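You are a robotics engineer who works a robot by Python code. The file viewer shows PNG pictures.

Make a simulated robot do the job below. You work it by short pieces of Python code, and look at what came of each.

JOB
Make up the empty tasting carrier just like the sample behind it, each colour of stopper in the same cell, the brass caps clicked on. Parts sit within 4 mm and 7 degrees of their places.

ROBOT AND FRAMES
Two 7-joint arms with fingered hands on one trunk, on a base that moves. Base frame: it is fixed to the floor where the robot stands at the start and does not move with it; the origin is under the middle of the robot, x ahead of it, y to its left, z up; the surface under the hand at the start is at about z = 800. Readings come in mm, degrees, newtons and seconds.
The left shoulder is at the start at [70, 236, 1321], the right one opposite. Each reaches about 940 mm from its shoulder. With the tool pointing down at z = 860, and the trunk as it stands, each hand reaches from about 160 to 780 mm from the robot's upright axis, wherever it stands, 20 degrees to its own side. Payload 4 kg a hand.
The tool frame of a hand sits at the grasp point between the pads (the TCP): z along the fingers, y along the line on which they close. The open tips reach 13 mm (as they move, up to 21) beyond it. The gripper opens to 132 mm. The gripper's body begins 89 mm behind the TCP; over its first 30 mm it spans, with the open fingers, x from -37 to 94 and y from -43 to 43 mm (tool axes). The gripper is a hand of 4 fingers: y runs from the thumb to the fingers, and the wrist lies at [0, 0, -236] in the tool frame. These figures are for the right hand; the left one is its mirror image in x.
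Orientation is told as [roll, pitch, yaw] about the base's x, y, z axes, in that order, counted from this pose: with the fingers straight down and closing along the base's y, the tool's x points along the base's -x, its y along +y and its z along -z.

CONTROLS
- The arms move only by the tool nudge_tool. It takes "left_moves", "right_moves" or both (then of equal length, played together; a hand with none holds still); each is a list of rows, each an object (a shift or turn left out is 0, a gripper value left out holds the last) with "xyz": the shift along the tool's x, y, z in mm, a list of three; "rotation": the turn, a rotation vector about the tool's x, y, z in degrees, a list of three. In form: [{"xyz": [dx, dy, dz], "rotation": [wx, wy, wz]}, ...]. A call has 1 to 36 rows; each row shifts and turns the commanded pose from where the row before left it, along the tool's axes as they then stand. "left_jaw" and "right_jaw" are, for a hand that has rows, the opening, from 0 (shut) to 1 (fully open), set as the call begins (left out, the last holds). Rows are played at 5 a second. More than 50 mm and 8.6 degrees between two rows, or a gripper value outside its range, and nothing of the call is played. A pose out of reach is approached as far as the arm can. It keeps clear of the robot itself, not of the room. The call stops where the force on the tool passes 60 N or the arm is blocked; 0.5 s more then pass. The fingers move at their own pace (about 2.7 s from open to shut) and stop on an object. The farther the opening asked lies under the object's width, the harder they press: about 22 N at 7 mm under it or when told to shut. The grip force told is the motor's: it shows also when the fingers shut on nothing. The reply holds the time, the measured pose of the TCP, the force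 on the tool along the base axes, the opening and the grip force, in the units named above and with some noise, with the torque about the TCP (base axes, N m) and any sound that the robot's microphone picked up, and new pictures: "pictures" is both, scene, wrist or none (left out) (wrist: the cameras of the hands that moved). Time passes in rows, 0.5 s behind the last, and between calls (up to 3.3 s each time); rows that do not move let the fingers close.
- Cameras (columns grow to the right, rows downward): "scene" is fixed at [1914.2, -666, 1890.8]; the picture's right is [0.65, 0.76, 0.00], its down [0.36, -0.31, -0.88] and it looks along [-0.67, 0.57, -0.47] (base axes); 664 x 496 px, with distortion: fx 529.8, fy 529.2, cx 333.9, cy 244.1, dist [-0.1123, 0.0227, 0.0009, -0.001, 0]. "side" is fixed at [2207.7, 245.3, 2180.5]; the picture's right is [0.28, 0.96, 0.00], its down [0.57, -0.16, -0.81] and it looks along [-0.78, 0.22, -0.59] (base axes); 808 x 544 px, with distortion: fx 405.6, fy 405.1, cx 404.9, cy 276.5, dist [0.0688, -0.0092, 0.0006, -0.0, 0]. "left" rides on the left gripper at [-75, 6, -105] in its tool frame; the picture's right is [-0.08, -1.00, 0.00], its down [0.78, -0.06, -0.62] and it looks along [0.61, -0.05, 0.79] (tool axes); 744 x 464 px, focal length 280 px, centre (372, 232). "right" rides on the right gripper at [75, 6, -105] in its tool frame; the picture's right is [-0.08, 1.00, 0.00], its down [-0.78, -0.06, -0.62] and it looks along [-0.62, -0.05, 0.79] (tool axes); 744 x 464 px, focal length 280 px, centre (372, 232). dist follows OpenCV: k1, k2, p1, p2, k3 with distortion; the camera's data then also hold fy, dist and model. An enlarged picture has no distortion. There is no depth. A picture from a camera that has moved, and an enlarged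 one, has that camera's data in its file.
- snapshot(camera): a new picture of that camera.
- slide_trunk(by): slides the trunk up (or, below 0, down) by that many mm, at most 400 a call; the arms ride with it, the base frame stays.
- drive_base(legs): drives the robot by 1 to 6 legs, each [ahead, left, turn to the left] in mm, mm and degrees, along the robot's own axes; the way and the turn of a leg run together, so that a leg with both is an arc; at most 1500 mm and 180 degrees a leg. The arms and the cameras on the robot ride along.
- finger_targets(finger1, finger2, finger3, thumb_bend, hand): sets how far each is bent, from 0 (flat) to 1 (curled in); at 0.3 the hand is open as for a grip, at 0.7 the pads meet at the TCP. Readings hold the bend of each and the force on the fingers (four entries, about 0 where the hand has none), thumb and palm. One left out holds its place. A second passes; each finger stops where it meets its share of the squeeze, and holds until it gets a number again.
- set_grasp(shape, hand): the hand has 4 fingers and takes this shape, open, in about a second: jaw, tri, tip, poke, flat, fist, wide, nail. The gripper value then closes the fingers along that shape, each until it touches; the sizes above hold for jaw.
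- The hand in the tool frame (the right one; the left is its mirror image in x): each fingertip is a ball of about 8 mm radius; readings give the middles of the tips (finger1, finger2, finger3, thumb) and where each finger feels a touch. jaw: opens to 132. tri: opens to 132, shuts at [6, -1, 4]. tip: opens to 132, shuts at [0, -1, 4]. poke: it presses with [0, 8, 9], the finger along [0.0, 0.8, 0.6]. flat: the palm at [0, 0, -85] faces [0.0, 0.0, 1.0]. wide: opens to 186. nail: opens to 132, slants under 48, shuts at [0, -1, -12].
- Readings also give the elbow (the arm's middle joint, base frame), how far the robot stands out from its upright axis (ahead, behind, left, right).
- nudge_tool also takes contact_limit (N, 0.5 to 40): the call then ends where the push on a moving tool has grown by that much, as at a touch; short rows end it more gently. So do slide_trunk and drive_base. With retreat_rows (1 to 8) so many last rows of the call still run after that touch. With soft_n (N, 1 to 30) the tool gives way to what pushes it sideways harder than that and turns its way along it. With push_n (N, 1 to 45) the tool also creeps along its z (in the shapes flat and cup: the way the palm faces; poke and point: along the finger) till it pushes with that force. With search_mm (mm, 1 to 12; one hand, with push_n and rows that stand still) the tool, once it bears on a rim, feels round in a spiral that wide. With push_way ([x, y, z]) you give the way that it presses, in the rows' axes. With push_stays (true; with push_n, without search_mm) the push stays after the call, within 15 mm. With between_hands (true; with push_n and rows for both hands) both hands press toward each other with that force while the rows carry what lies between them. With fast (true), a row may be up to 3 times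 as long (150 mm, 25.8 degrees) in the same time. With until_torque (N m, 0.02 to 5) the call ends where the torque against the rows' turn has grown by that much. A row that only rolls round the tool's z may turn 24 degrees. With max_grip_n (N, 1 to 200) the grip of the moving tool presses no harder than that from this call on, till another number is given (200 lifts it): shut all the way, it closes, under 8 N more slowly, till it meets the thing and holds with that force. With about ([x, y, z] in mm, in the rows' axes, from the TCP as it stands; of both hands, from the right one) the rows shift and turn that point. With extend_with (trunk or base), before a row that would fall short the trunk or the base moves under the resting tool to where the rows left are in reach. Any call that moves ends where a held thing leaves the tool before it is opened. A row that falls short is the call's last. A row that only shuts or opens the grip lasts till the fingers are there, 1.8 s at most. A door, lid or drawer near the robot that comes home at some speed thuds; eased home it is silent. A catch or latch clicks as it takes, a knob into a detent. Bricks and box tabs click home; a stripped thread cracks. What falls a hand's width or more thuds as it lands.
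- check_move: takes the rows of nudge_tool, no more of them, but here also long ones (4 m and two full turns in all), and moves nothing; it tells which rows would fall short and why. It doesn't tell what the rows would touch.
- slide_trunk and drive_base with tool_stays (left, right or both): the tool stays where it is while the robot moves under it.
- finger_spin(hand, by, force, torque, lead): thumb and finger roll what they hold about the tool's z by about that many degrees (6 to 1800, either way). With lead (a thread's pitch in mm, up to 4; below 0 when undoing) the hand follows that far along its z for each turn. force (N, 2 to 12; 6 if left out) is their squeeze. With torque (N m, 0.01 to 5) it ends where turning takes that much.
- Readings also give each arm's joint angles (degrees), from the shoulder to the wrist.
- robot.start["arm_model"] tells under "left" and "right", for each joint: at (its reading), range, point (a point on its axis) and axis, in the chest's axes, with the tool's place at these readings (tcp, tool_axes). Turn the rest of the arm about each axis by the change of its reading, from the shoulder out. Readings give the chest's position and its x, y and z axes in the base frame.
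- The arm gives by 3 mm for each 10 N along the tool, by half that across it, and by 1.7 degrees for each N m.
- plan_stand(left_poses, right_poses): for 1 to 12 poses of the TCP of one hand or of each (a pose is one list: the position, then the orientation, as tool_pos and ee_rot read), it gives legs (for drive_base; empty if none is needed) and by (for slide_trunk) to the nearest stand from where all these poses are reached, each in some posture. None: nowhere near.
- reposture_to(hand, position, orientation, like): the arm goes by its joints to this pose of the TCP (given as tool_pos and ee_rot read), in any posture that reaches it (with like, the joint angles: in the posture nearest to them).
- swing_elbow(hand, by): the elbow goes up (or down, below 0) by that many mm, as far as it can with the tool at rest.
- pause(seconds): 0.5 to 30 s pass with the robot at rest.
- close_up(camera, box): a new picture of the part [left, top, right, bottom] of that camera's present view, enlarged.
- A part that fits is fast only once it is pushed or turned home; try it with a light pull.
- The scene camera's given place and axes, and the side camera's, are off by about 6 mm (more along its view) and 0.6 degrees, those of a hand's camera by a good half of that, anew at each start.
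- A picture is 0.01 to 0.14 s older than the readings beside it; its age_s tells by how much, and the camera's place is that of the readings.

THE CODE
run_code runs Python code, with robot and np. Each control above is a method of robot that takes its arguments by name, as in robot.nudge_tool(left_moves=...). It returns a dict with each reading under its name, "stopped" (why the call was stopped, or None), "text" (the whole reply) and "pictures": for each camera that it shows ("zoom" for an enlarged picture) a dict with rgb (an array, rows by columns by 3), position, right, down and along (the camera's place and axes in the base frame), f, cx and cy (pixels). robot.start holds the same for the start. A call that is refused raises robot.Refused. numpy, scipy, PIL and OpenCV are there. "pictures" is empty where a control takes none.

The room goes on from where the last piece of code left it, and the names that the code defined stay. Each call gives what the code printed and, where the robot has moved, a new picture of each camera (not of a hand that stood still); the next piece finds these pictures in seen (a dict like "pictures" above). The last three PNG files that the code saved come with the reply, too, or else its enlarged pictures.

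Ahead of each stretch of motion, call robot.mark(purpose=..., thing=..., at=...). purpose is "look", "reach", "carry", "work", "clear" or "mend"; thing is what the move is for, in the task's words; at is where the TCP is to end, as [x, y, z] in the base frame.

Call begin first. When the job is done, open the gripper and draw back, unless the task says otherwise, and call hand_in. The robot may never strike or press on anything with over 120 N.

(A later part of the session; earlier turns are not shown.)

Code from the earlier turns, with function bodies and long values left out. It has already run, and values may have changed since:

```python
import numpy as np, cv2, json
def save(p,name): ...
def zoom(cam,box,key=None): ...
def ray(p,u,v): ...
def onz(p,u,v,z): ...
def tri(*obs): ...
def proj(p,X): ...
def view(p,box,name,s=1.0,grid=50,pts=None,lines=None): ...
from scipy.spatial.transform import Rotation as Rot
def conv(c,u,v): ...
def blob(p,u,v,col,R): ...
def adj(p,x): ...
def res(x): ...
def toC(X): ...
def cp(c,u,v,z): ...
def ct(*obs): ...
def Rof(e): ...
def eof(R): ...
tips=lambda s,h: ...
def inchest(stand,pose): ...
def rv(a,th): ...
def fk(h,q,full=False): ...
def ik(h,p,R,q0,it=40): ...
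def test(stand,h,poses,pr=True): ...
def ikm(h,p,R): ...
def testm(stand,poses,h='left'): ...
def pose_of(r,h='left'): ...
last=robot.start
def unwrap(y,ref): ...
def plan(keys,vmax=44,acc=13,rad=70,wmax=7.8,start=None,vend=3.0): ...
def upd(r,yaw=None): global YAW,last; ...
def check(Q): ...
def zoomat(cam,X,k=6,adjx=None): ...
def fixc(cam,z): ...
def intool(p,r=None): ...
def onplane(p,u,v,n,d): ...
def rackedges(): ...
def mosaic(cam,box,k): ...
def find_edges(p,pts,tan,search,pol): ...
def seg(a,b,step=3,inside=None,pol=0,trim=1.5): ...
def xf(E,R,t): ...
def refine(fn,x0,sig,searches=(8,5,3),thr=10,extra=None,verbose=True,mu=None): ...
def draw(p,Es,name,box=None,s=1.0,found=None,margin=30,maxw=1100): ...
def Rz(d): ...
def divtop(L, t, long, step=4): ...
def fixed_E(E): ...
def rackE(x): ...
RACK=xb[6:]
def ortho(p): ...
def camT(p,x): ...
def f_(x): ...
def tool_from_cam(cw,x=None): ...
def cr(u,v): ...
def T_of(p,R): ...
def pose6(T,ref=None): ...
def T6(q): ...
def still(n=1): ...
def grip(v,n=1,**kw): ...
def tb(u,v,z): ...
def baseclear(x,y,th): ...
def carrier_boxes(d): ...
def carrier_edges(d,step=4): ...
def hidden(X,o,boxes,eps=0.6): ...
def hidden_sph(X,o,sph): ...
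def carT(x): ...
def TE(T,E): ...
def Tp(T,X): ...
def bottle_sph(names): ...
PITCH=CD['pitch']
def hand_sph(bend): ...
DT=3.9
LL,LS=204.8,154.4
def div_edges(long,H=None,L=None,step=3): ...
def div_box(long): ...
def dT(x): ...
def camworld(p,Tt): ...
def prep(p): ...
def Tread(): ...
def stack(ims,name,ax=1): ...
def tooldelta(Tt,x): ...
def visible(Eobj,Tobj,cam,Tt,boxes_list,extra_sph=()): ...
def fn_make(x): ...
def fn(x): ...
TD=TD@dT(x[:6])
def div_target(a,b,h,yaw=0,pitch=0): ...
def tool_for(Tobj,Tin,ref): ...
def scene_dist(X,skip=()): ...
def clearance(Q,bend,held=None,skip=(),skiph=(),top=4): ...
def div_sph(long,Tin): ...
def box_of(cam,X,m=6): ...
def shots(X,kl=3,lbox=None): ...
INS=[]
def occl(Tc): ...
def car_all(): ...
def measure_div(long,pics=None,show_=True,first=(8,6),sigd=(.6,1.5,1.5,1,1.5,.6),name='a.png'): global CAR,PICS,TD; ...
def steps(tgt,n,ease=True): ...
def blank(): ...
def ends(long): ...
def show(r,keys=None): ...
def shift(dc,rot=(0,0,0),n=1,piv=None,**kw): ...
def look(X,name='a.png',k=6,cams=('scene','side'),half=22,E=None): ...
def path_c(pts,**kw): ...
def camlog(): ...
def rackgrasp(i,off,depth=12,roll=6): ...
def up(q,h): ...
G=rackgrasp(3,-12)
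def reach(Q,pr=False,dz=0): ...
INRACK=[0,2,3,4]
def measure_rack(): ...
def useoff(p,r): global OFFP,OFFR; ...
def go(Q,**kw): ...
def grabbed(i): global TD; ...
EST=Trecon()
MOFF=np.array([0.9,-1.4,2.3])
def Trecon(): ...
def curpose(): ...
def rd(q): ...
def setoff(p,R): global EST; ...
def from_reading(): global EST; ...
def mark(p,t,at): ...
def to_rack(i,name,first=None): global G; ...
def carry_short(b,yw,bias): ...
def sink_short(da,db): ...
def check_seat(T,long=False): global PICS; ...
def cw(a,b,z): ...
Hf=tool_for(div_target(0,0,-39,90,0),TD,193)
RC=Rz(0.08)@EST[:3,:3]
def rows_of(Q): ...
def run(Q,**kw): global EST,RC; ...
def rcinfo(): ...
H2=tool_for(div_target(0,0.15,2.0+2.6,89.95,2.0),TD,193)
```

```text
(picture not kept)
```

```python
mark('work','second short divider',Hf)
path_c([[-0.1,-0.7,0,0,0,-0.22],[-0.15,-0.75,-0.5,0,0,-0.25],[-0.2,-0.75,-1.3,0,0,-0.25],[-0.2,-0.75,-2.2,0,0,-0.25],[-0.2,-0.75,-3.2,0,0,-0.25]],contact_limit=2.5)
Tl=measure_div(False,first=(6,4),show_=False); rcinfo(); blank()
```

```text
t=96.4; stopped=None; tool_pos=[722.2, -265.8, 917.6]; ee_rot=[6.5, -1.9, -167.2]; contact_force=[1.0, 0.1, -0.1]; torque=[0.02, 0.0, 0.03]; grip_width=0.5; finger forces=[6.1, 7.0, 6.3, 0.1, 19.5, 0.0]; joint angles=[74.9, 8.4, -108.8, 77.6, -59.8, -7.9, 85.5]
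n,med|r|: [(726, 0.18), (803, 0.16), (524, 0.23)]
dDiv [-0.    0.01 -0.04 -0.13 -0.04  0.15] dTool [-0.17 -0.49  0.83  0.06  0.08 -0.23] dCar [-0.01  0.01  0.  ]
reading-vision [-0.17  0.39  1.75] [ 0.12 -0.04 -0.2 ]
bottom ends [[77.16, -0.45, -1.79], [-77.15, -0.37, 3.52]] top ends [[79.07, -0.96, 53.77], [-75.23, -0.87, 59.09]]
cmd-vision rot [-0.43 -0.2  -0.37]
at 96 s; pictures: scene, left, side, z.png
```

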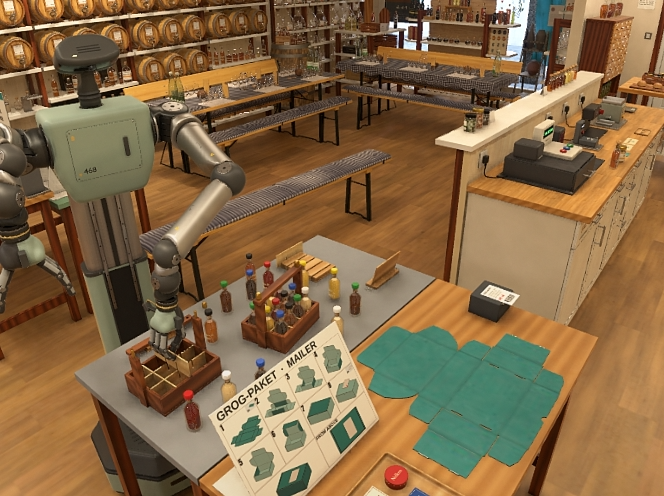

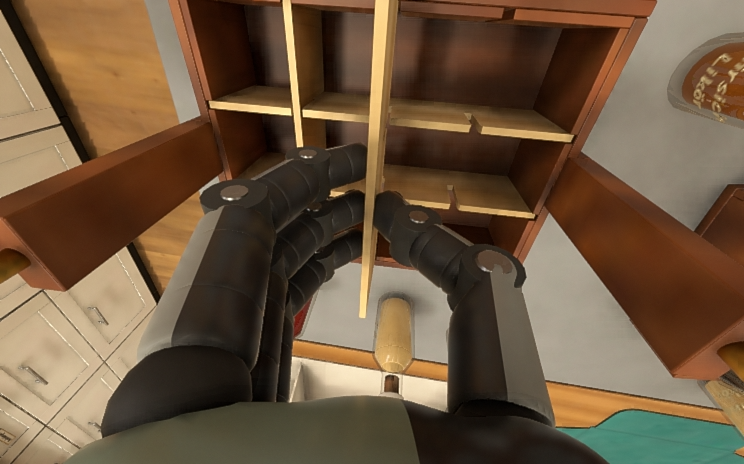

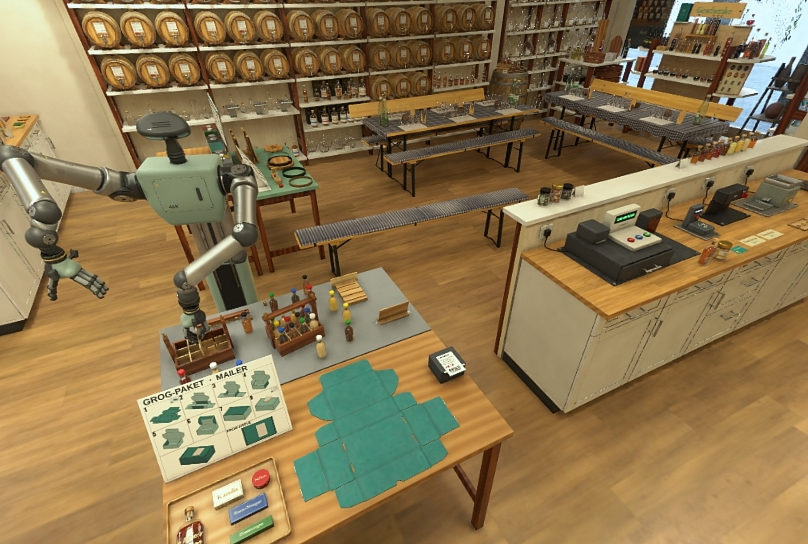

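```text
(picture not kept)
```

```python
pts=[]
for db,dz,ry in[(0.5,-0.6,-0.1),(0.7,-1.4,-0.35),(0.7,-2.2,-0.6),(0.75,-3.1,-0.9),(0.8,-4.2,-1.2),(0.9,-5.7,-1.6),(1.0,-7.7,-1.95)]:
    pts.append([51*np.radians(ry),db,dz,0,ry,0])
path_c(pts,contact_limit=2.5)
Tl=measure_div(False,first=(5,4),show_=False); blank()
```

```text
t=98.2; stopped=None; tool_pos=[721.6, -266.9, 910.8]; ee_rot=[6.9, 0.2, -167.3]; contact_force=[0.8, -0.5, -0.1]; torque=[-0.01, -0.02, 0.03]; grip_width=0.5; finger forces=[6.2, 7.1, 6.3, 0.0, 19.6, 0.0]; joint angles=[74.2, 8.4, -109.4, 78.8, -58.6, -11.2, 86.1]
n,med|r|: [(725, 0.18), (787, 0.16), (504, 0.23)]
dDiv [-0.06  0.02  0.07  0.02 -0.54  0.1 ] dTool [-0.16 -1.17 -0.12 -0.22 -0.29 -0.06] dCar [0.   0.02 0.  ]
reading-vision [ 1.31 -0.11  2.76] [-0.04  0.01 -0.24]
bottom ends [[76.97, -0.29, -6.68], [-77.43, -0.33, -7.17]] top ends [[76.79, -1.05, 48.91], [-77.61, -1.08, 48.42]]
at 98 s; pictures: scene, left, side, z.png
```

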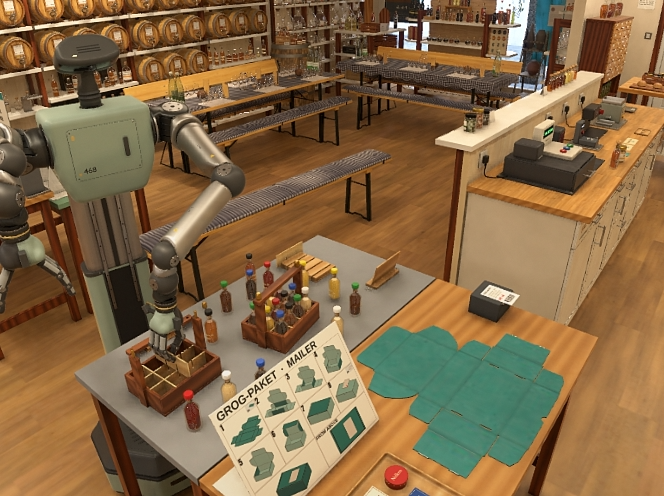

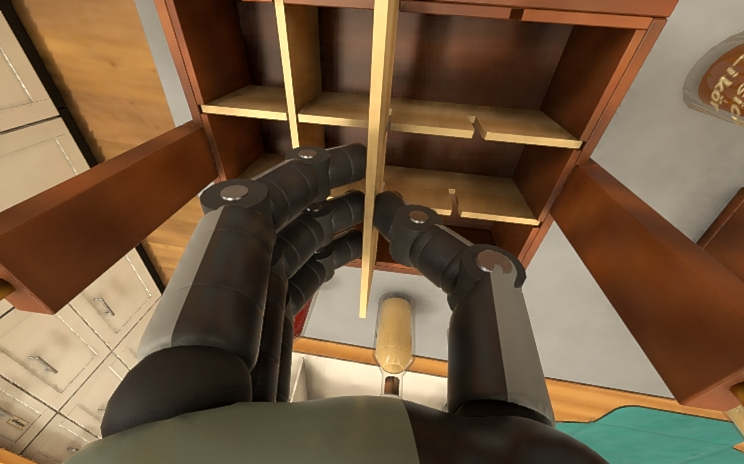

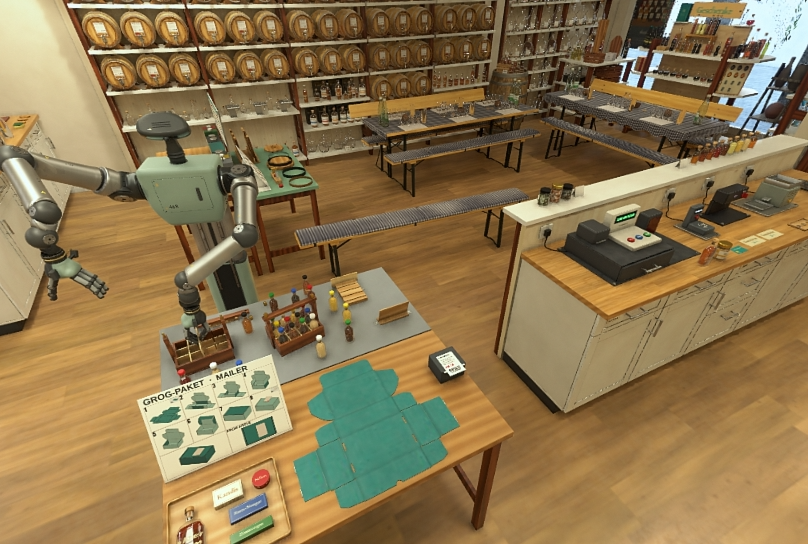

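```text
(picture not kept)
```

```python
sink_short(0.2,1.0)
Tl=measure_div(False,first=(5,4),show_=False)
if Tl[2,3]<22 and not last['stopped']:
    c0=curpose(); mark('clear','second short divider',[c0[0],c0[1],1000]); grip(0.1)
    Ts=check_seat(T_of(np.array([0,0,-1.5]),Rz(90)))
else: blank()
```

```text
sink 31.963685185425653
t=100.6; stopped=None; tool_pos=[721.9, -265.6, 878.2]; ee_rot=[6.8, 0.2, -167.3]; contact_force=[0.2, -2.5, 1.4]; torque=[-0.02, 0.01, 0.0]; grip_width=0.0; finger forces=[7.0, 8.6, 6.8, 0.0, 19.7, 0.0]; joint angles=[71.0, 7.3, -110.8, 74.2, -55.5, -11.6, 82.9]
n,med|r|: [(656, 0.2), (678, 0.2), (404, 0.3)]
dDiv [ 0.12  0.16  0.25  0.16 -0.22 -0.05] dTool [ 0.37  0.72  0.01 -0.07  0.19  0.04] dCar [ 0.02  0.   -0.  ]
reading-vision [ 1.28 -0.55  2.12] [ 0.12 -0.16 -0.28]
bottom ends [[77.18, 1.63, -38.86], [-77.22, 1.6, -38.4]] top ends [[77.35, 0.68, 16.73], [-77.05, 0.65, 17.2]]
t=102.1; stopped=None; tool_pos=[722.4, -265.0, 878.1]; ee_rot=[6.8, 0.1, -167.2]; contact_force=[0.4, -0.8, 0.7]; torque=[0.02, 0.01, -0.02]; grip_width=13.0; finger forces=[0.1, 0.1, 0.0, 0.1, 0.0, 0.1]; joint angles=[71.0, 7.3, -110.9, 74.1, -55.6, -11.6, 82.8]
  >> left_mean force: [0.62, -0.82, 0.48]
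n,med|r|: [(38, 0.05), (96, 1.25), (98, 0.13)]
top ends [[77.2, -0.64, -0.34], [-77.2, -1.0, -0.2]]
a.png origin 319 223 scale 2.5
at 102 s; pictures: scene, left, side, a.png
```

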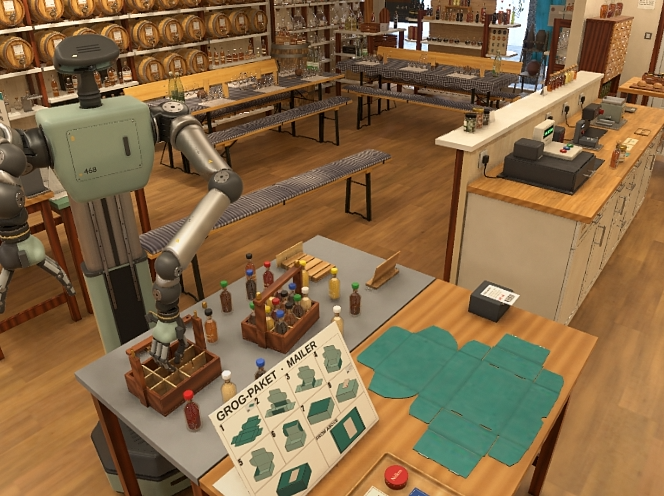

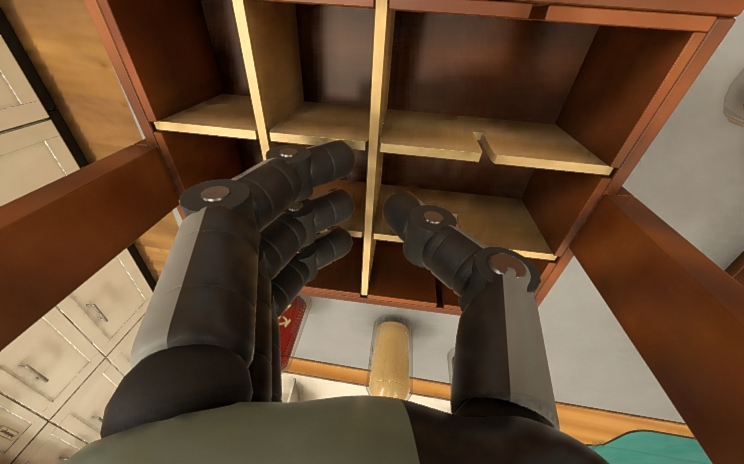

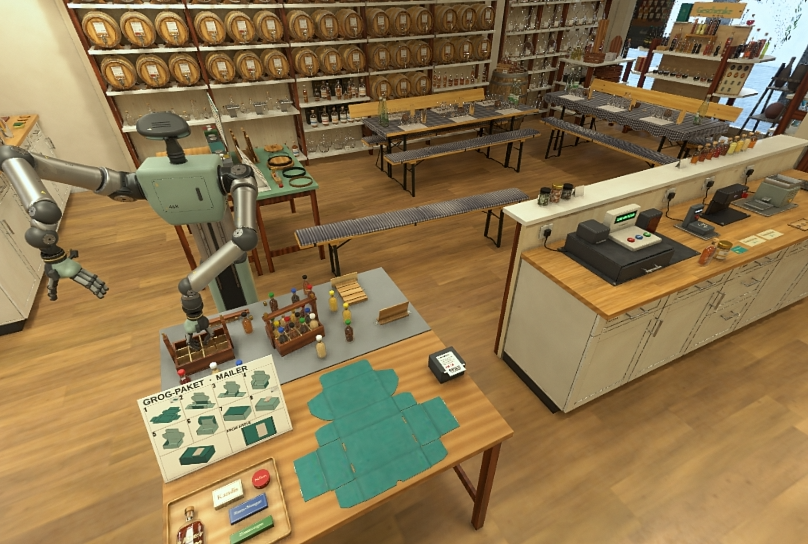

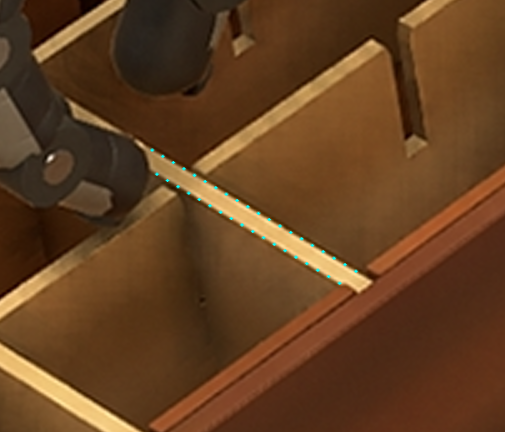

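```python
INS.append((T_of(np.array([0,0,-1.4]),Rz(90)),False))
c0=curpose(); rcinfo()
Q=to_rack(0,'',first=[cw(-15,5,985)+list(c0[3:5])+[c0[5]-8]])
mark('reach','third short divider',G); go(Q)
def measure_rack1():
    Tt=Trecon(); i=INRACK[0]; Tw=T_of(np.array([RACK[3*i],RACK[3*i+1],RACK[15]]),Rz(RACK[3*i+2])); E=TE(Tw,divtop(LS,DT,False,3))
    p0,R0_=pose_of(last); Tt=T_of(0.5*(Tt[:3,3]+p0-MOFF+[0,1,0]),Tt[:3,:3])
    pic=prep(mosaic('left',box_of('left',E[:,:3],20),2)); I=np.eye(4); x=np.zeros(6)
    for se in[(20,10,6),(4,3)]:
        T1=tooldelta(Tt,x); v=visible(E,I,camworld(pic,T1),T1,[])
        x=refine(lambda x:[(camworld(pic,tooldelta(Tt,x)),E[v])],x,[2,2,1.2,.15,.15,.4],searches=se,mu=np.zeros(6))
    T1=tooldelta(Tt,x); print('dTool',x,refine.sd); setoff(T1[:3,3],T1[:3,:3]); draw(camworld(pic,T1),[E[v]],'a.png',maxw=600); return x
x=measure_rack1(); rcinfo()
print('now',pose6(Trecon()),'goal',np.round(G,2))
```

```text
cmd-vision rot [-0.15 -0.1  -0.36]
27
clear: [(('hand', 'rack'), (12.2, 24.0)), (('hand', 'posts'), (16.9, 5.5)), (('hand', 'red1'), (49.6, 15.5)), (('hand', 'carrier'), (52.9, 0.0))]
joint margins [27, 26, 25, 24, 25, 26, 27, 26, 23, 21, 19, 18, 17, 17, 17, 17, 19, 21, 24, 27, 32, 37, 38, 36, 37, 38]
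t=108.4; stopped=None; tool_pos=[367.7, 419.4, 892.2]; ee_rot=[6.9, 0.1, 100.2]; contact_force=[-0.1, -0.1, 0.3]; torque=[-0.03, 0.0, -0.01]; grip_width=12.3; finger forces=[0.1, 0.1, 0.1, 0.0, 0.1, 0.0]; joint angles=[84.4, 109.3, -137.3, 93.8, -44.2, -1.4, -92.5]
n,med|r|: [(106, 0.21)]
n,med|r|: [(106, 0.21)]
dTool [ 0.16  1.34  1.7   0.02  0.01 -0.51] [0.09 0.11 0.3  0.15 0.15 0.03]
reading-vision [ 0.88 -1.88  2.51] [-0.1  -0.13  0.03]
a.png origin 312 0 scale 0.8098
cmd-vision rot [-0.17 -0.12  0.16]
now [366.82 421.28 889.69   7.01  -0.02 100.17] goal [366.52 418.09 856.06   7.     0.   100.68]
at 108 s; pictures: scene, left, side, a.png
```

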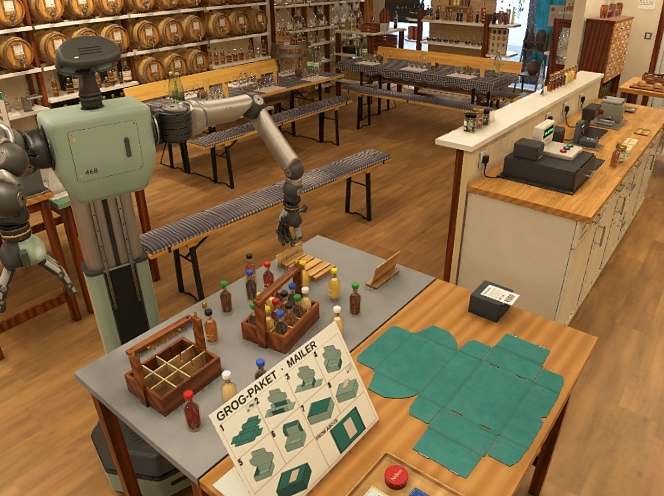

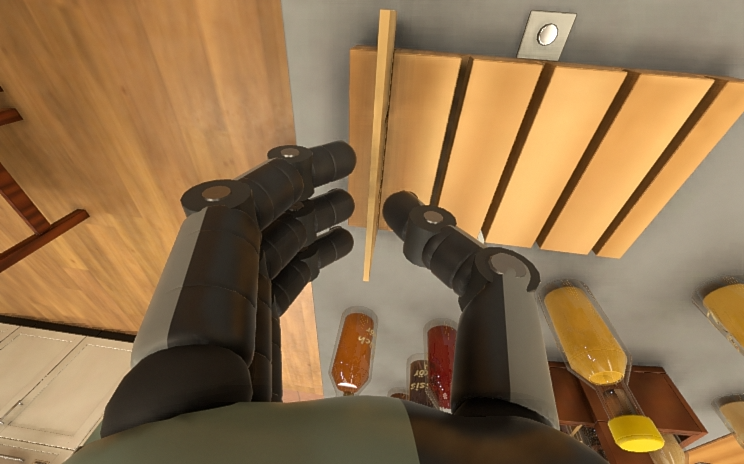

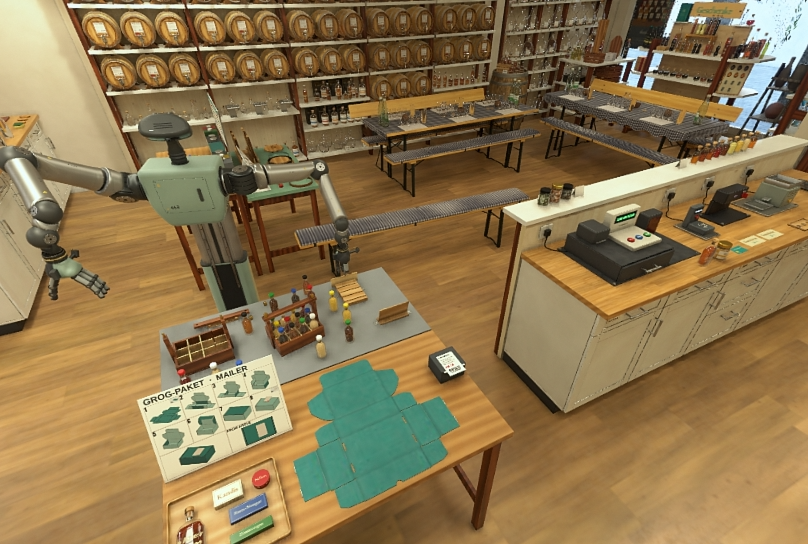

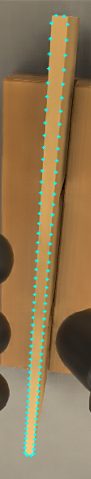

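```python
run(plan([up(G,15),G],rad=8,vmax=20,acc=8)); grip(0.0); print(last['text'].split('left_touch')[1][:90])
grabbed(0)
Q=carry_short(PITCH,-90,-3); Hf=tool_for(div_target(0,PITCH,-39,-90,0),TD,13)
blank()
```

```text
t=109.7; stopped=None; tool_pos=[364.5, 415.8, 857.2]; ee_rot=[7.0, 0.1, 100.7]; contact_force=[0.0, -0.5, 0.0]; torque=[-0.01, -0.01, 0.02]; grip_width=12.3; finger forces=[0.1, 0.1, 0.0, 0.0, 0.1, 0.0]; joint angles=[80.3, 99.9, -146.7, 90.0, -30.6, 2.4, -85.2]
t=110.8; stopped=None; tool_pos=[364.8, 415.9, 857.2]; ee_rot=[6.9, 0.1, 100.7]; contact_force=[-0.5, 0.0, -0.1]; torque=[-0.02, 0.02, 0.01]; grip_width=0.0; finger forces=[4.9, 4.5, 4.7, 0.0, 14.3, 0.0]; joint angles=[80.3, 99.9, -146.7, 90.0, -30.6, 2.3, -85.2]
  >> left_mean force: [-0.02, -0.36, 0.17]
: [[-23.0, 0.2, 4.9], [0.2, 0.2, 4.4], [23.0, 2.2, 5.2], [-0.8, -2.6, 4.5]]
left_joint ang
in tool [ 0.    0.67 -3.94]
[ 707.  -218.7  923.8    7.5   -2.1   13.8]
30
clear: [(('held', 'carrier'), (6.6, 26.0)), (('hand', 'posts'), (10.3, 26.0)), (('held', 'posts'), (18.1, 18.25)), (('held', 'sample'), (28.4, 14.0)), (('held', 'red1'), (37.2, 7.25)), (('held', 'blue1'), (37.9, 8.0))]
joint margins [22, 30, 36, 36, 32, 30, 29, 24, 21, 18, 16, 7, 1, 5, 12, 14, 16, 17, 19, 20, 21, 21, 21, 20, 20, 20, 19, 19, 19]
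at 111 s; pictures: scene, left, side, z.png
```

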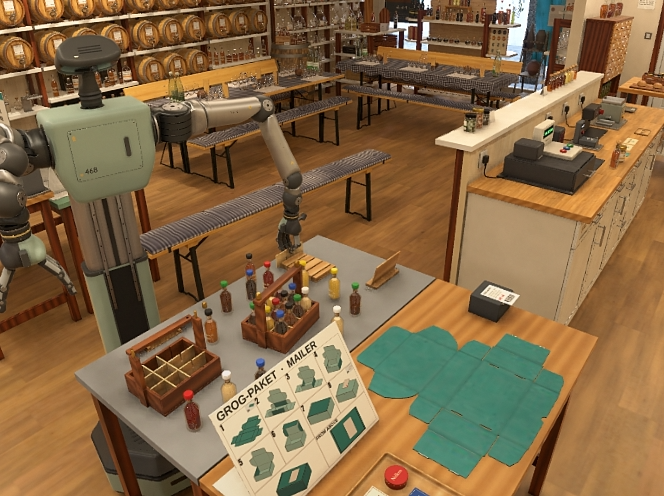

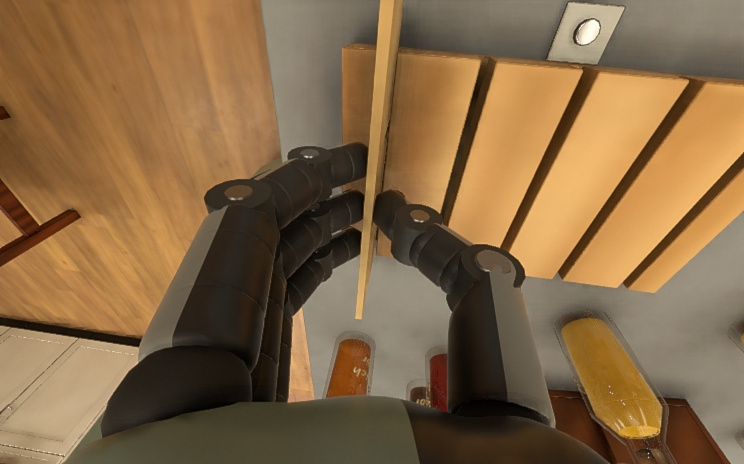

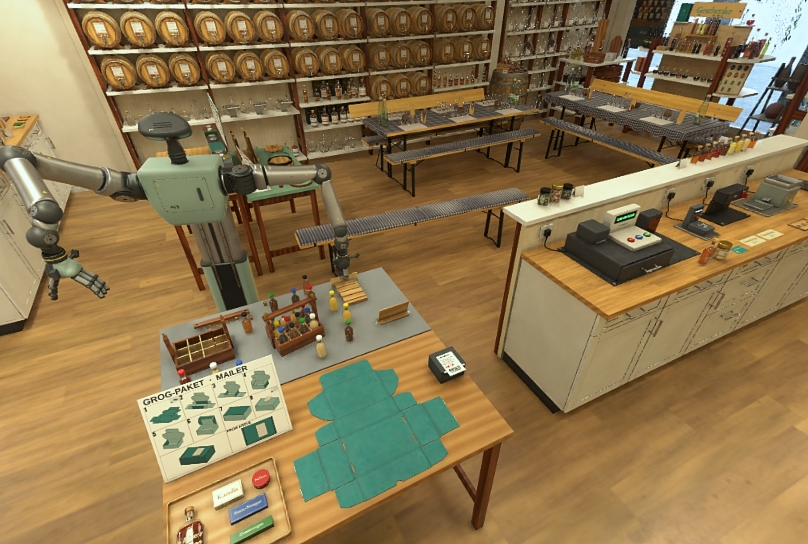

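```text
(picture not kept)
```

```python
c0=curpose(); H=tool_for(div_target(0,PITCH-3,9,-90,1.8),TD,13)
Q=plan([up(list(c0),140),[560,260,1000],[610,40,1020,6,0,65],[675,-130,1068],[H[0],H[1],1064]+H[3:],H],rad=[55,120,120,80,70],acc=11)
print(len(Q)); clearance(Q[3:],last['left_bend'],div_sph(False,TD),top=6,skiph=('rack',)); reach(Q)
mark('carry','third short divider',Hf); go(Q)
Tl=measure_div(False,first=(20,14,10,6),sigd=(1,2,1.5,1,2,1)); rcinfo()
```

```text
31
clear: [(('held', 'carrier'), (6.6, 27.0)), (('hand', 'posts'), (10.3, 27.0)), (('held', 'posts'), (18.9, 19.5)), (('held', 'sample'), (25.2, 10.0)), (('held', 'red1'), (26.1, 6.25)), (('held', 'yellow1'), (30.5, 8.5))]
joint margins [22, 30, 36, 36, 33, 32, 32, 29, 27, 22, 15, 8, 4, 6, 11, 15, 16, 18, 19, 19, 20, 21, 21, 21, 20, 20, 20, 19, 19, 19]
t=117.3; stopped=None; tool_pos=[705.5, -225.2, 921.2]; ee_rot=[7.5, -2.0, 14.4]; contact_force=[-0.7, 0.2, -0.5]; torque=[-0.01, 0.0, -0.01]; grip_width=0.0; finger forces=[6.9, 6.0, 6.9, 0.0, 19.7, 0.0]; joint angles=[86.4, -2.4, -126.8, 80.0, -60.9, 1.8, -77.4]
  (pose from reading; off by [-2.35 -5.08 -4.92] )
n,med|r|: [(832, 0.19), (878, 0.18), (674, 0.32)]
dDiv [ 0.07  0.42  2.04 -0.02 -0.58 -0.2 ] dTool [ 0.74  0.44  0.61  0.14 -0.11 -0.19] dCar [-0.06 -0.03  0.  ]
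reading-vision [ 0.16 -1.84  1.69] [-0.11  0.11 -0.03]
bottom ends [[-79.41, 42.37, 4.33], [74.91, 43.56, 9.17]] top ends [[-81.15, 42.8, 59.9], [73.17, 43.99, 64.74]]
cmd-vision rot [-0.29 -0.13 -0.5 ]
at 117 s; pictures: scene, left, side, a.png
```

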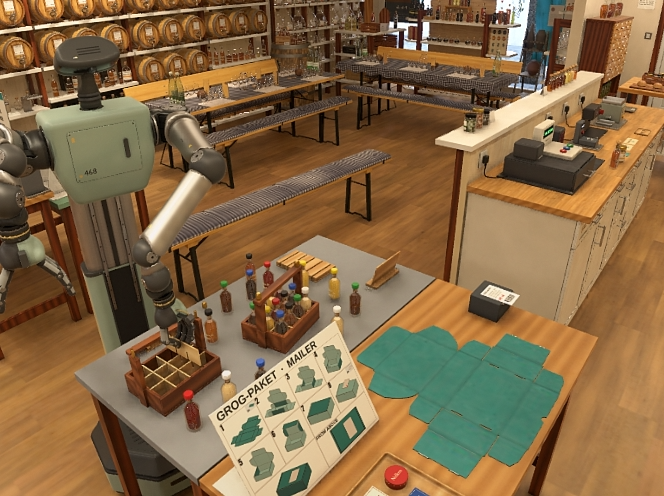

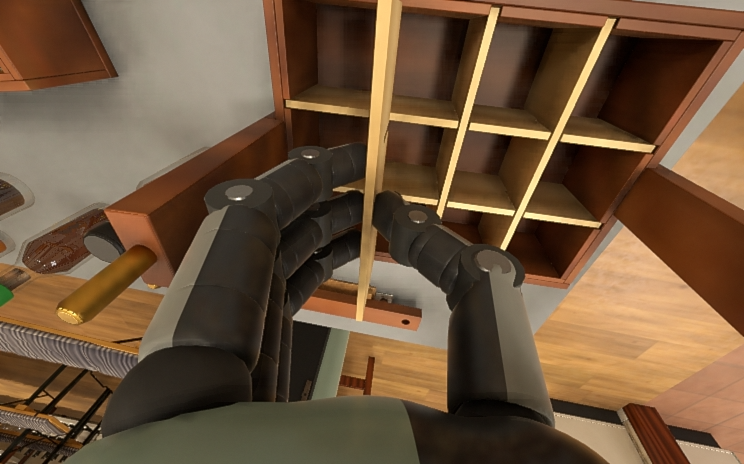

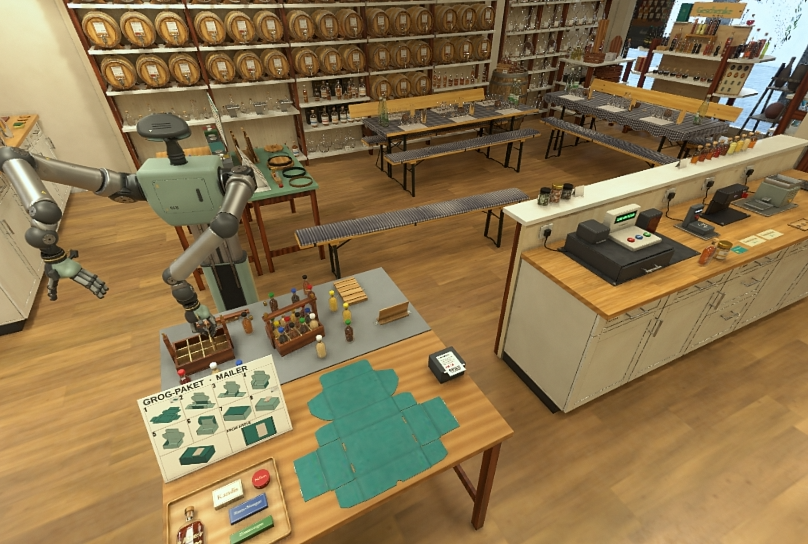

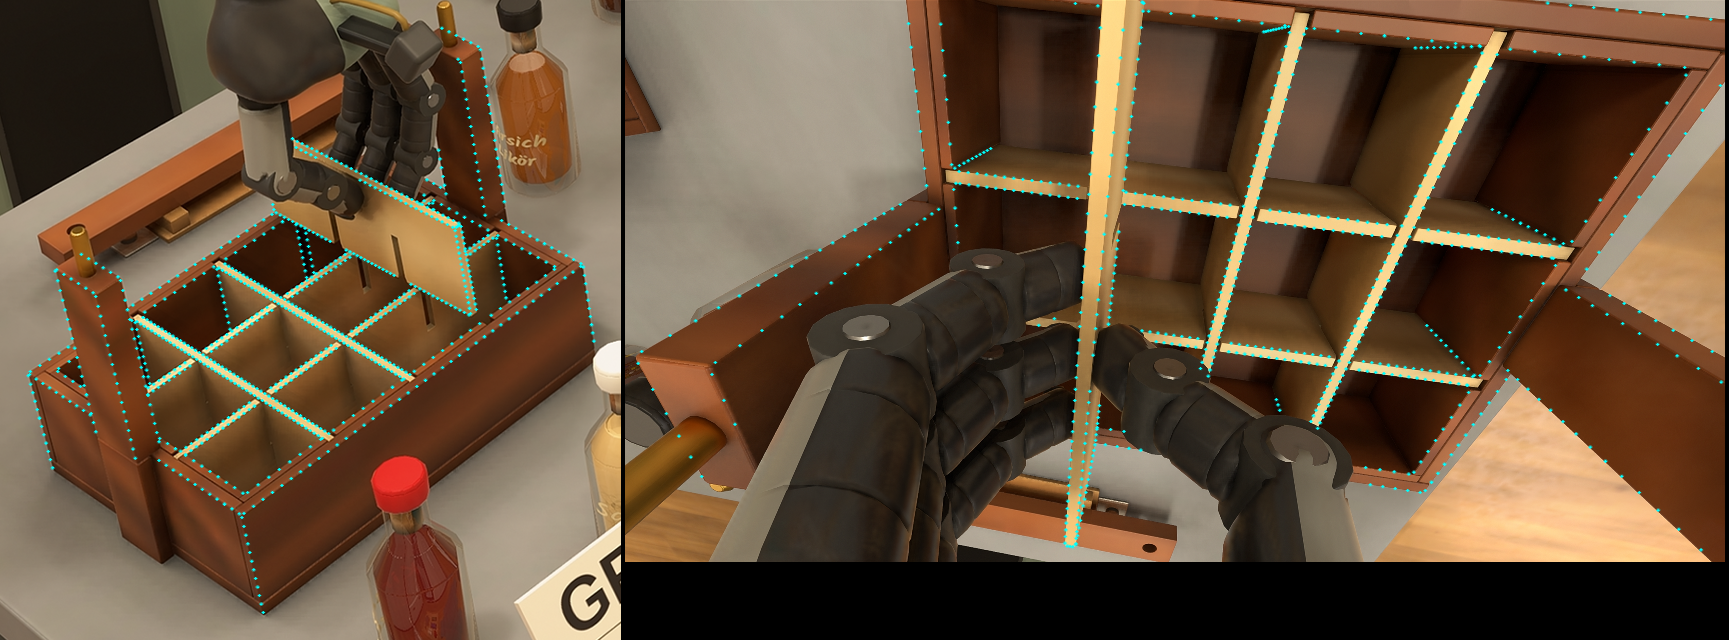

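```python
RC=EST[:3,:3].copy()
H2=tool_for(div_target(0,PITCH-0.7,2.2+2.5,-90,1.9),TD,13)
run(steps(H2,4))
Tl=measure_div(False,first=(8,6),show_=False); rcinfo(); blank()
```

```text
t=119.1; stopped=None; tool_pos=[706.9, -215.2, 920.3]; ee_rot=[7.9, -2.3, 13.7]; contact_force=[-0.1, -0.3, -0.4]; torque=[0.01, 0.0, 0.02]; grip_width=0.0; finger forces=[7.5, 5.8, 7.3, 0.0, 20.7, 0.1]; joint angles=[86.6, -1.6, -127.3, 80.9, -60.8, 1.2, -77.9]
n,med|r|: [(811, 0.19), (891, 0.18), (672, 0.32)]
dDiv [ 0.16  0.06  0.12  0.21  0.16 -0.29] dTool [ 0.88  1.91  0.17  0.01 -0.18 -0.07] dCar [-0.01 -0.    0.  ]
reading-vision [ 0.13 -0.62  2.66] [-0.13  0.09 -0.21]
bottom ends [[-75.41, 51.98, 1.93], [78.87, 51.0, 8.09]] top ends [[-77.63, 51.86, 57.48], [76.65, 50.88, 63.64]]
cmd-vision rot [-0.01  0.18  0.07]
at 119 s; pictures: scene, left, side, z.png
```

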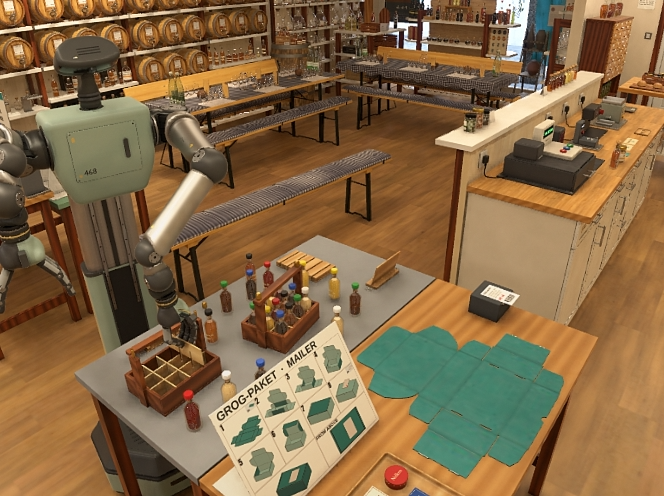

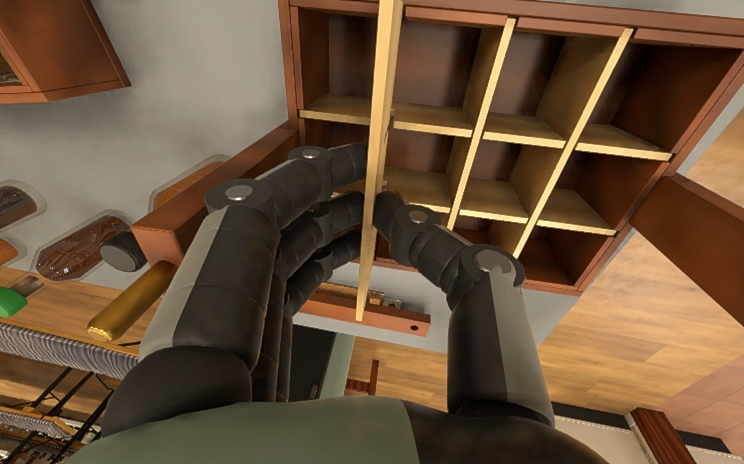

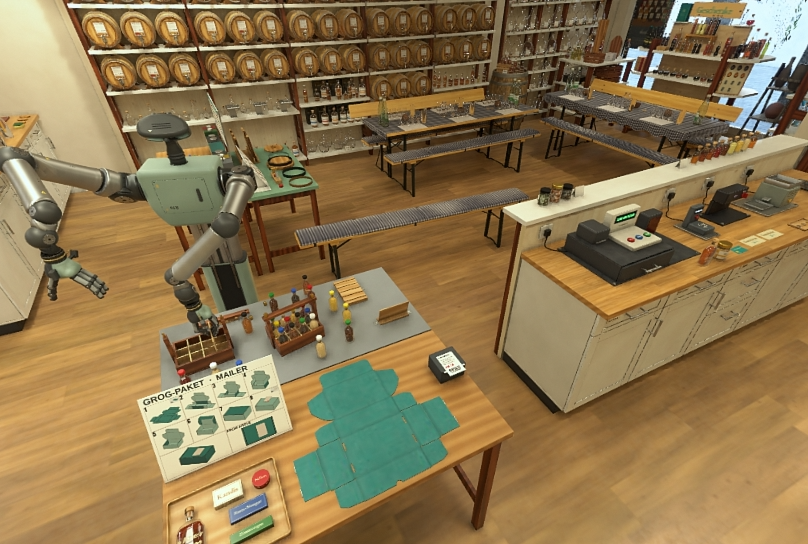

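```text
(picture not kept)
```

```python
path_c([[-0.6,-0.5,-0.2,0,0,0.15],[-1.2,-1.0,-0.4,0,0,0.3],[-1.6,-1.4,-0.6,0,0,0.4]])
Tl=measure_div(False,first=(6,4),show_=False); rcinfo(); blank()
```

```text
t=119.7; stopped=None; tool_pos=[705.9, -215.3, 920.4]; ee_rot=[7.9, -2.3, 13.7]; contact_force=[-0.9, 0.4, 0.1]; torque=[-0.03, -0.01, 0.01]; grip_width=0.0; finger forces=[7.5, 5.8, 7.3, 0.0, 20.6, 0.0]; joint angles=[86.4, -1.7, -127.3, 80.9, -60.8, 1.2, -77.8]
n,med|r|: [(812, 0.19), (890, 0.18), (675, 0.31)]
dDiv [ 0.   -0.03  0.02  0.03  0.    0.  ] dTool [ 0.54  1.23  0.33 -0.    0.06 -0.41] dCar [0.   0.   0.01]
reading-vision [-0.19 -0.21  3.04] [-0.13  0.03 -0.21]
bottom ends [[-76.24, 51.67, 1.71], [78.04, 50.66, 7.8]] top ends [[-78.43, 51.54, 57.26], [75.84, 50.53, 63.35]]
cmd-vision rot [-0.01  0.12  0.48]
at 120 s; pictures: scene, side, z.png
```

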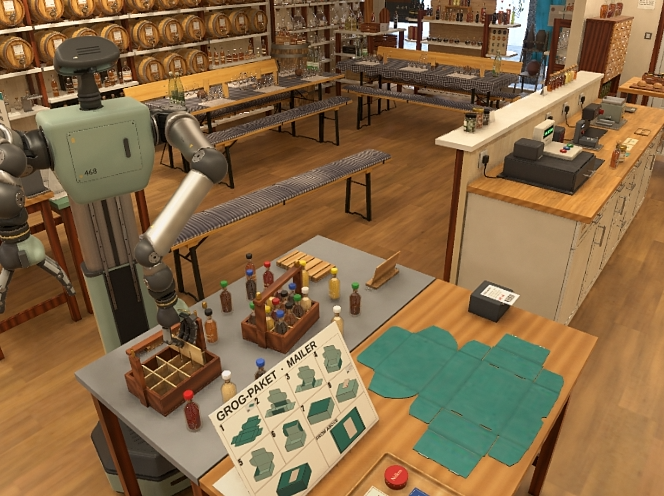

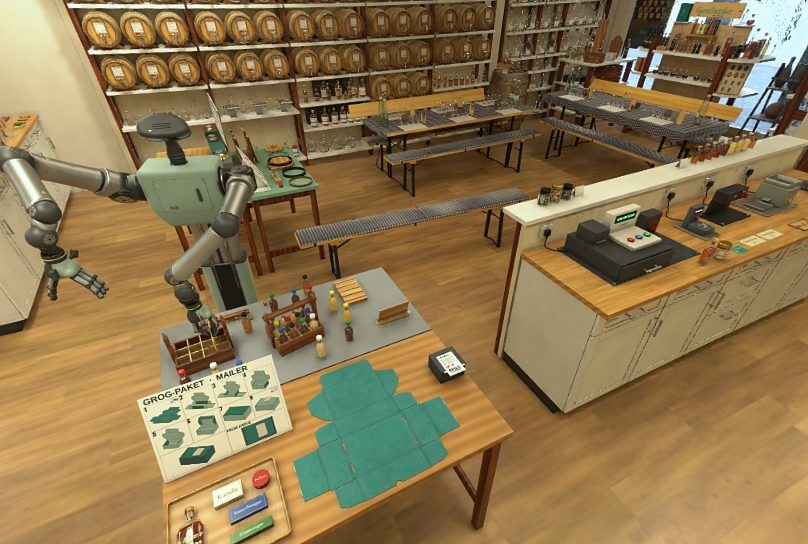

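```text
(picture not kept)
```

```python
mark('work','third short divider',Hf)
path_c([[-0.4,-0.6,-0.2,0,0,0.15],[-0.6,-0.7,-0.7,0,0,0.2],[-0.65,-0.7,-1.3,0,0,0.2],[-0.65,-0.7,-2.0,0,0,0.2],[-0.65,-0.7,-2.8,0,0,0.2],[-0.65,-0.7,-3.6,0,0,0.2]],contact_limit=2.5)
Tl=measure_div(False,first=(6,4),show_=False); rcinfo(); blank()
```

```text
t=121.2; stopped=None; tool_pos=[705.6, -216.7, 918.4]; ee_rot=[8.0, -2.3, 14.3]; contact_force=[-0.1, -0.3, 0.0]; torque=[0.01, -0.03, 0.02]; grip_width=0.0; finger forces=[7.4, 5.8, 7.3, 0.0, 20.7, 0.0]; joint angles=[86.0, -1.9, -127.4, 80.3, -60.8, 1.2, -77.5]
n,med|r|: [(818, 0.19), (883, 0.18), (675, 0.3)]
dDiv [-0.01  0.06 -0.07 -0.09  0.    0.  ] dTool [-0.44 -0.19  1.26  0.04 -0.04  0.29] dCar [ 0.    0.01 -0.  ]
reading-vision [ 0.41 -0.59  3.38] [-0.07  0.09 -0.09]
bottom ends [[-77.35, 50.28, -0.65], [76.94, 50.6, 5.34]] top ends [[-79.5, 50.1, 54.91], [74.78, 50.42, 60.9]]
cmd-vision rot [-0.05  0.16  0.19]
at 121 s; pictures: scene, side, z.png
```

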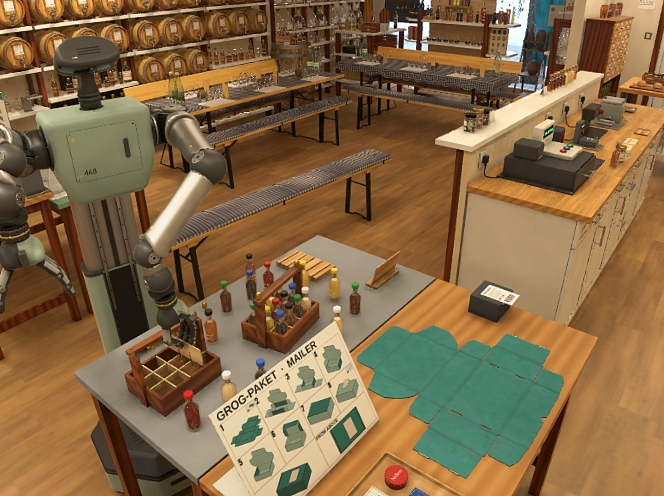

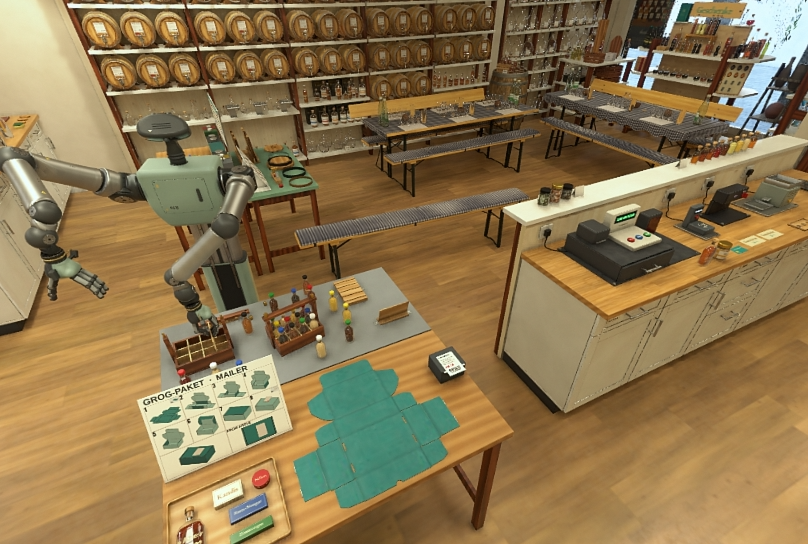

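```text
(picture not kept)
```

```python
pts=[]
for db,dz,ry in[(0,-1,0),(0,-2,0.1),(0.05,-2.9,0.35),(0.05,-3.7,0.6),(0.1,-4.6,0.9),(0.1,-5.6,1.25),(0.15,-7.2,1.7),(0.2,-9.4,2.2)]:
    pts.append([50*np.radians(ry),db,dz,0,ry,0])
path_c(pts,contact_limit=2.5)
Tl=measure_div(False,first=(5,4),show_=False); blank()
```

```text
t=123.2; stopped=None; tool_pos=[707.1, -217.2, 907.3]; ee_rot=[8.0, 0.1, 14.1]; contact_force=[0.6, -0.5, -0.3]; torque=[0.0, -0.02, -0.01]; grip_width=0.0; finger forces=[7.6, 5.9, 7.3, 0.0, 20.5, 0.1]; joint angles=[84.7, -2.2, -127.8, 76.9, -60.0, 3.8, -80.2]
n,med|r|: [(789, 0.19), (865, 0.23), (649, 0.37)]
dDiv [ 0.01 -0.15  0.02  0.12  0.04 -0.11] dTool [ 0.45 -0.26 -0.64  0.04  0.08  0.03] dCar [-0.03 -0.05 -0.02]
reading-vision [-0.35 -1.48  2.31] [-0.19  0.2  -0.32]
bottom ends [[-77.08, 50.32, -7.82], [77.32, 50.48, -7.63]] top ends [[-77.15, 50.04, 47.78], [77.25, 50.2, 47.97]]
at 123 s; pictures: scene, left, side, z.png
```

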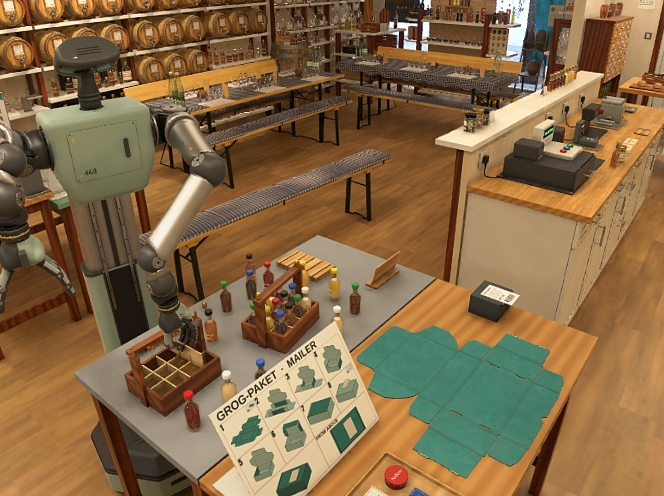

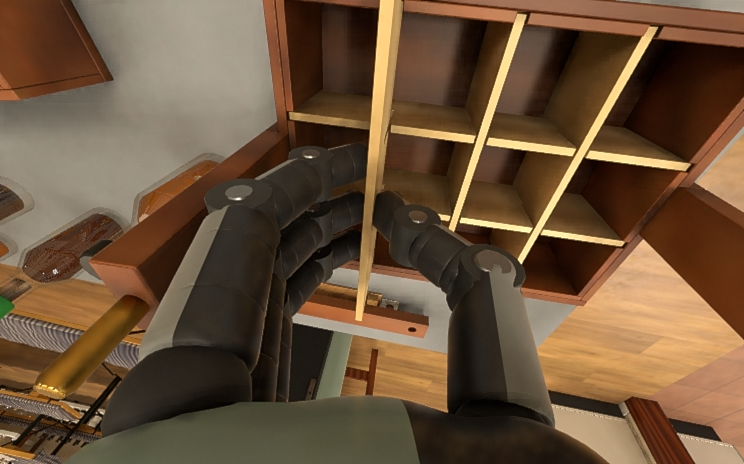

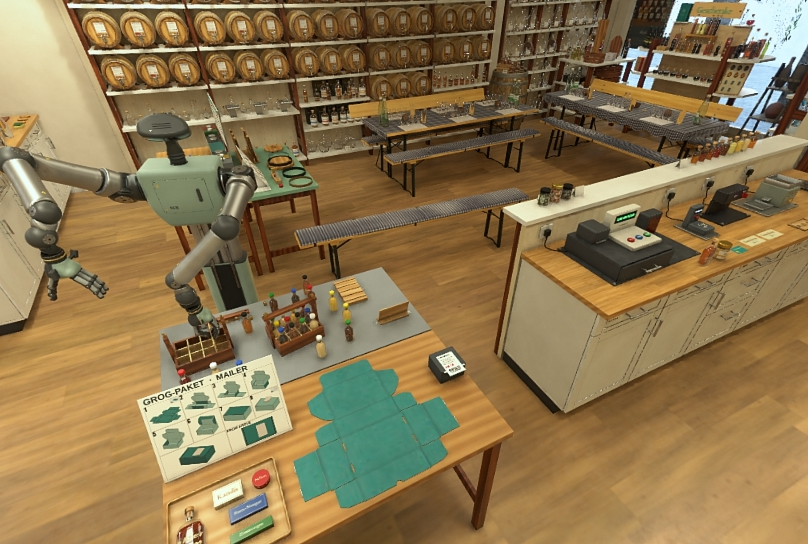

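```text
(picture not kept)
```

```python
sink_short(0,0.2)
Tl=measure_div(False,first=(5,4),show_=False)
if Tl[2,3]<23 and not last['stopped']:
    c0=curpose(); mark('clear','third short divider',[c0[0],c0[1],1000]); grip(0.065)
    Ts=check_seat(T_of(np.array([0,PITCH,-1.5]),Rz(90)))
else: blank()
```

```text
sink 29.113372655947046
t=125.4; stopped=None; tool_pos=[707.9, -217.1, 878.2]; ee_rot=[8.0, 0.0, 14.1]; contact_force=[-0.2, -0.1, 0.6]; torque=[0.02, -0.03, 0.0]; grip_width=0.0; finger forces=[8.2, 5.8, 7.4, 0.1, 20.8, 0.0]; joint angles=[81.1, -3.6, -129.7, 72.1, -58.0, 3.4, -82.2]
n,med|r|: [(740, 0.22), (758, 0.26), (527, 0.29)]
dDiv [ 0.01  0.71  0.2  -0.39 -0.07 -0.04] dTool [ 0.11  0.38 -0.73 -0.06 -0.33  0.1 ] dCar [0.34 0.09 0.01]
reading-vision [ 0.39 -1.96  3.06] [-0.1   0.43 -0.42]
bottom ends [[-76.64, 50.6, -37.35], [77.76, 50.88, -37.38]] top ends [[-76.63, 50.53, 18.25], [77.77, 50.81, 18.22]]
t=126.9; stopped=None; tool_pos=[708.0, -217.0, 878.2]; ee_rot=[8.0, 0.0, 14.1]; contact_force=[-0.3, -0.4, 0.1]; torque=[0.01, 0.0, 0.03]; grip_width=8.5; finger forces=[0.1, 0.0, 0.0, 0.1, 0.1, 0.0]; joint angles=[81.1, -3.6, -129.7, 72.2, -58.0, 3.4, -82.2]
  >> left_mean force: [0.2, -0.11, 0.09]
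n,med|r|: [(49, 0.09), (78, 0.1), (94, 0.15)]
top ends [[77.2, 50.56, -1.49], [-77.2, 50.65, -1.05]]
a.png origin 295 209 scale 2.5
at 127 s; pictures: scene, left, side, a.png
```

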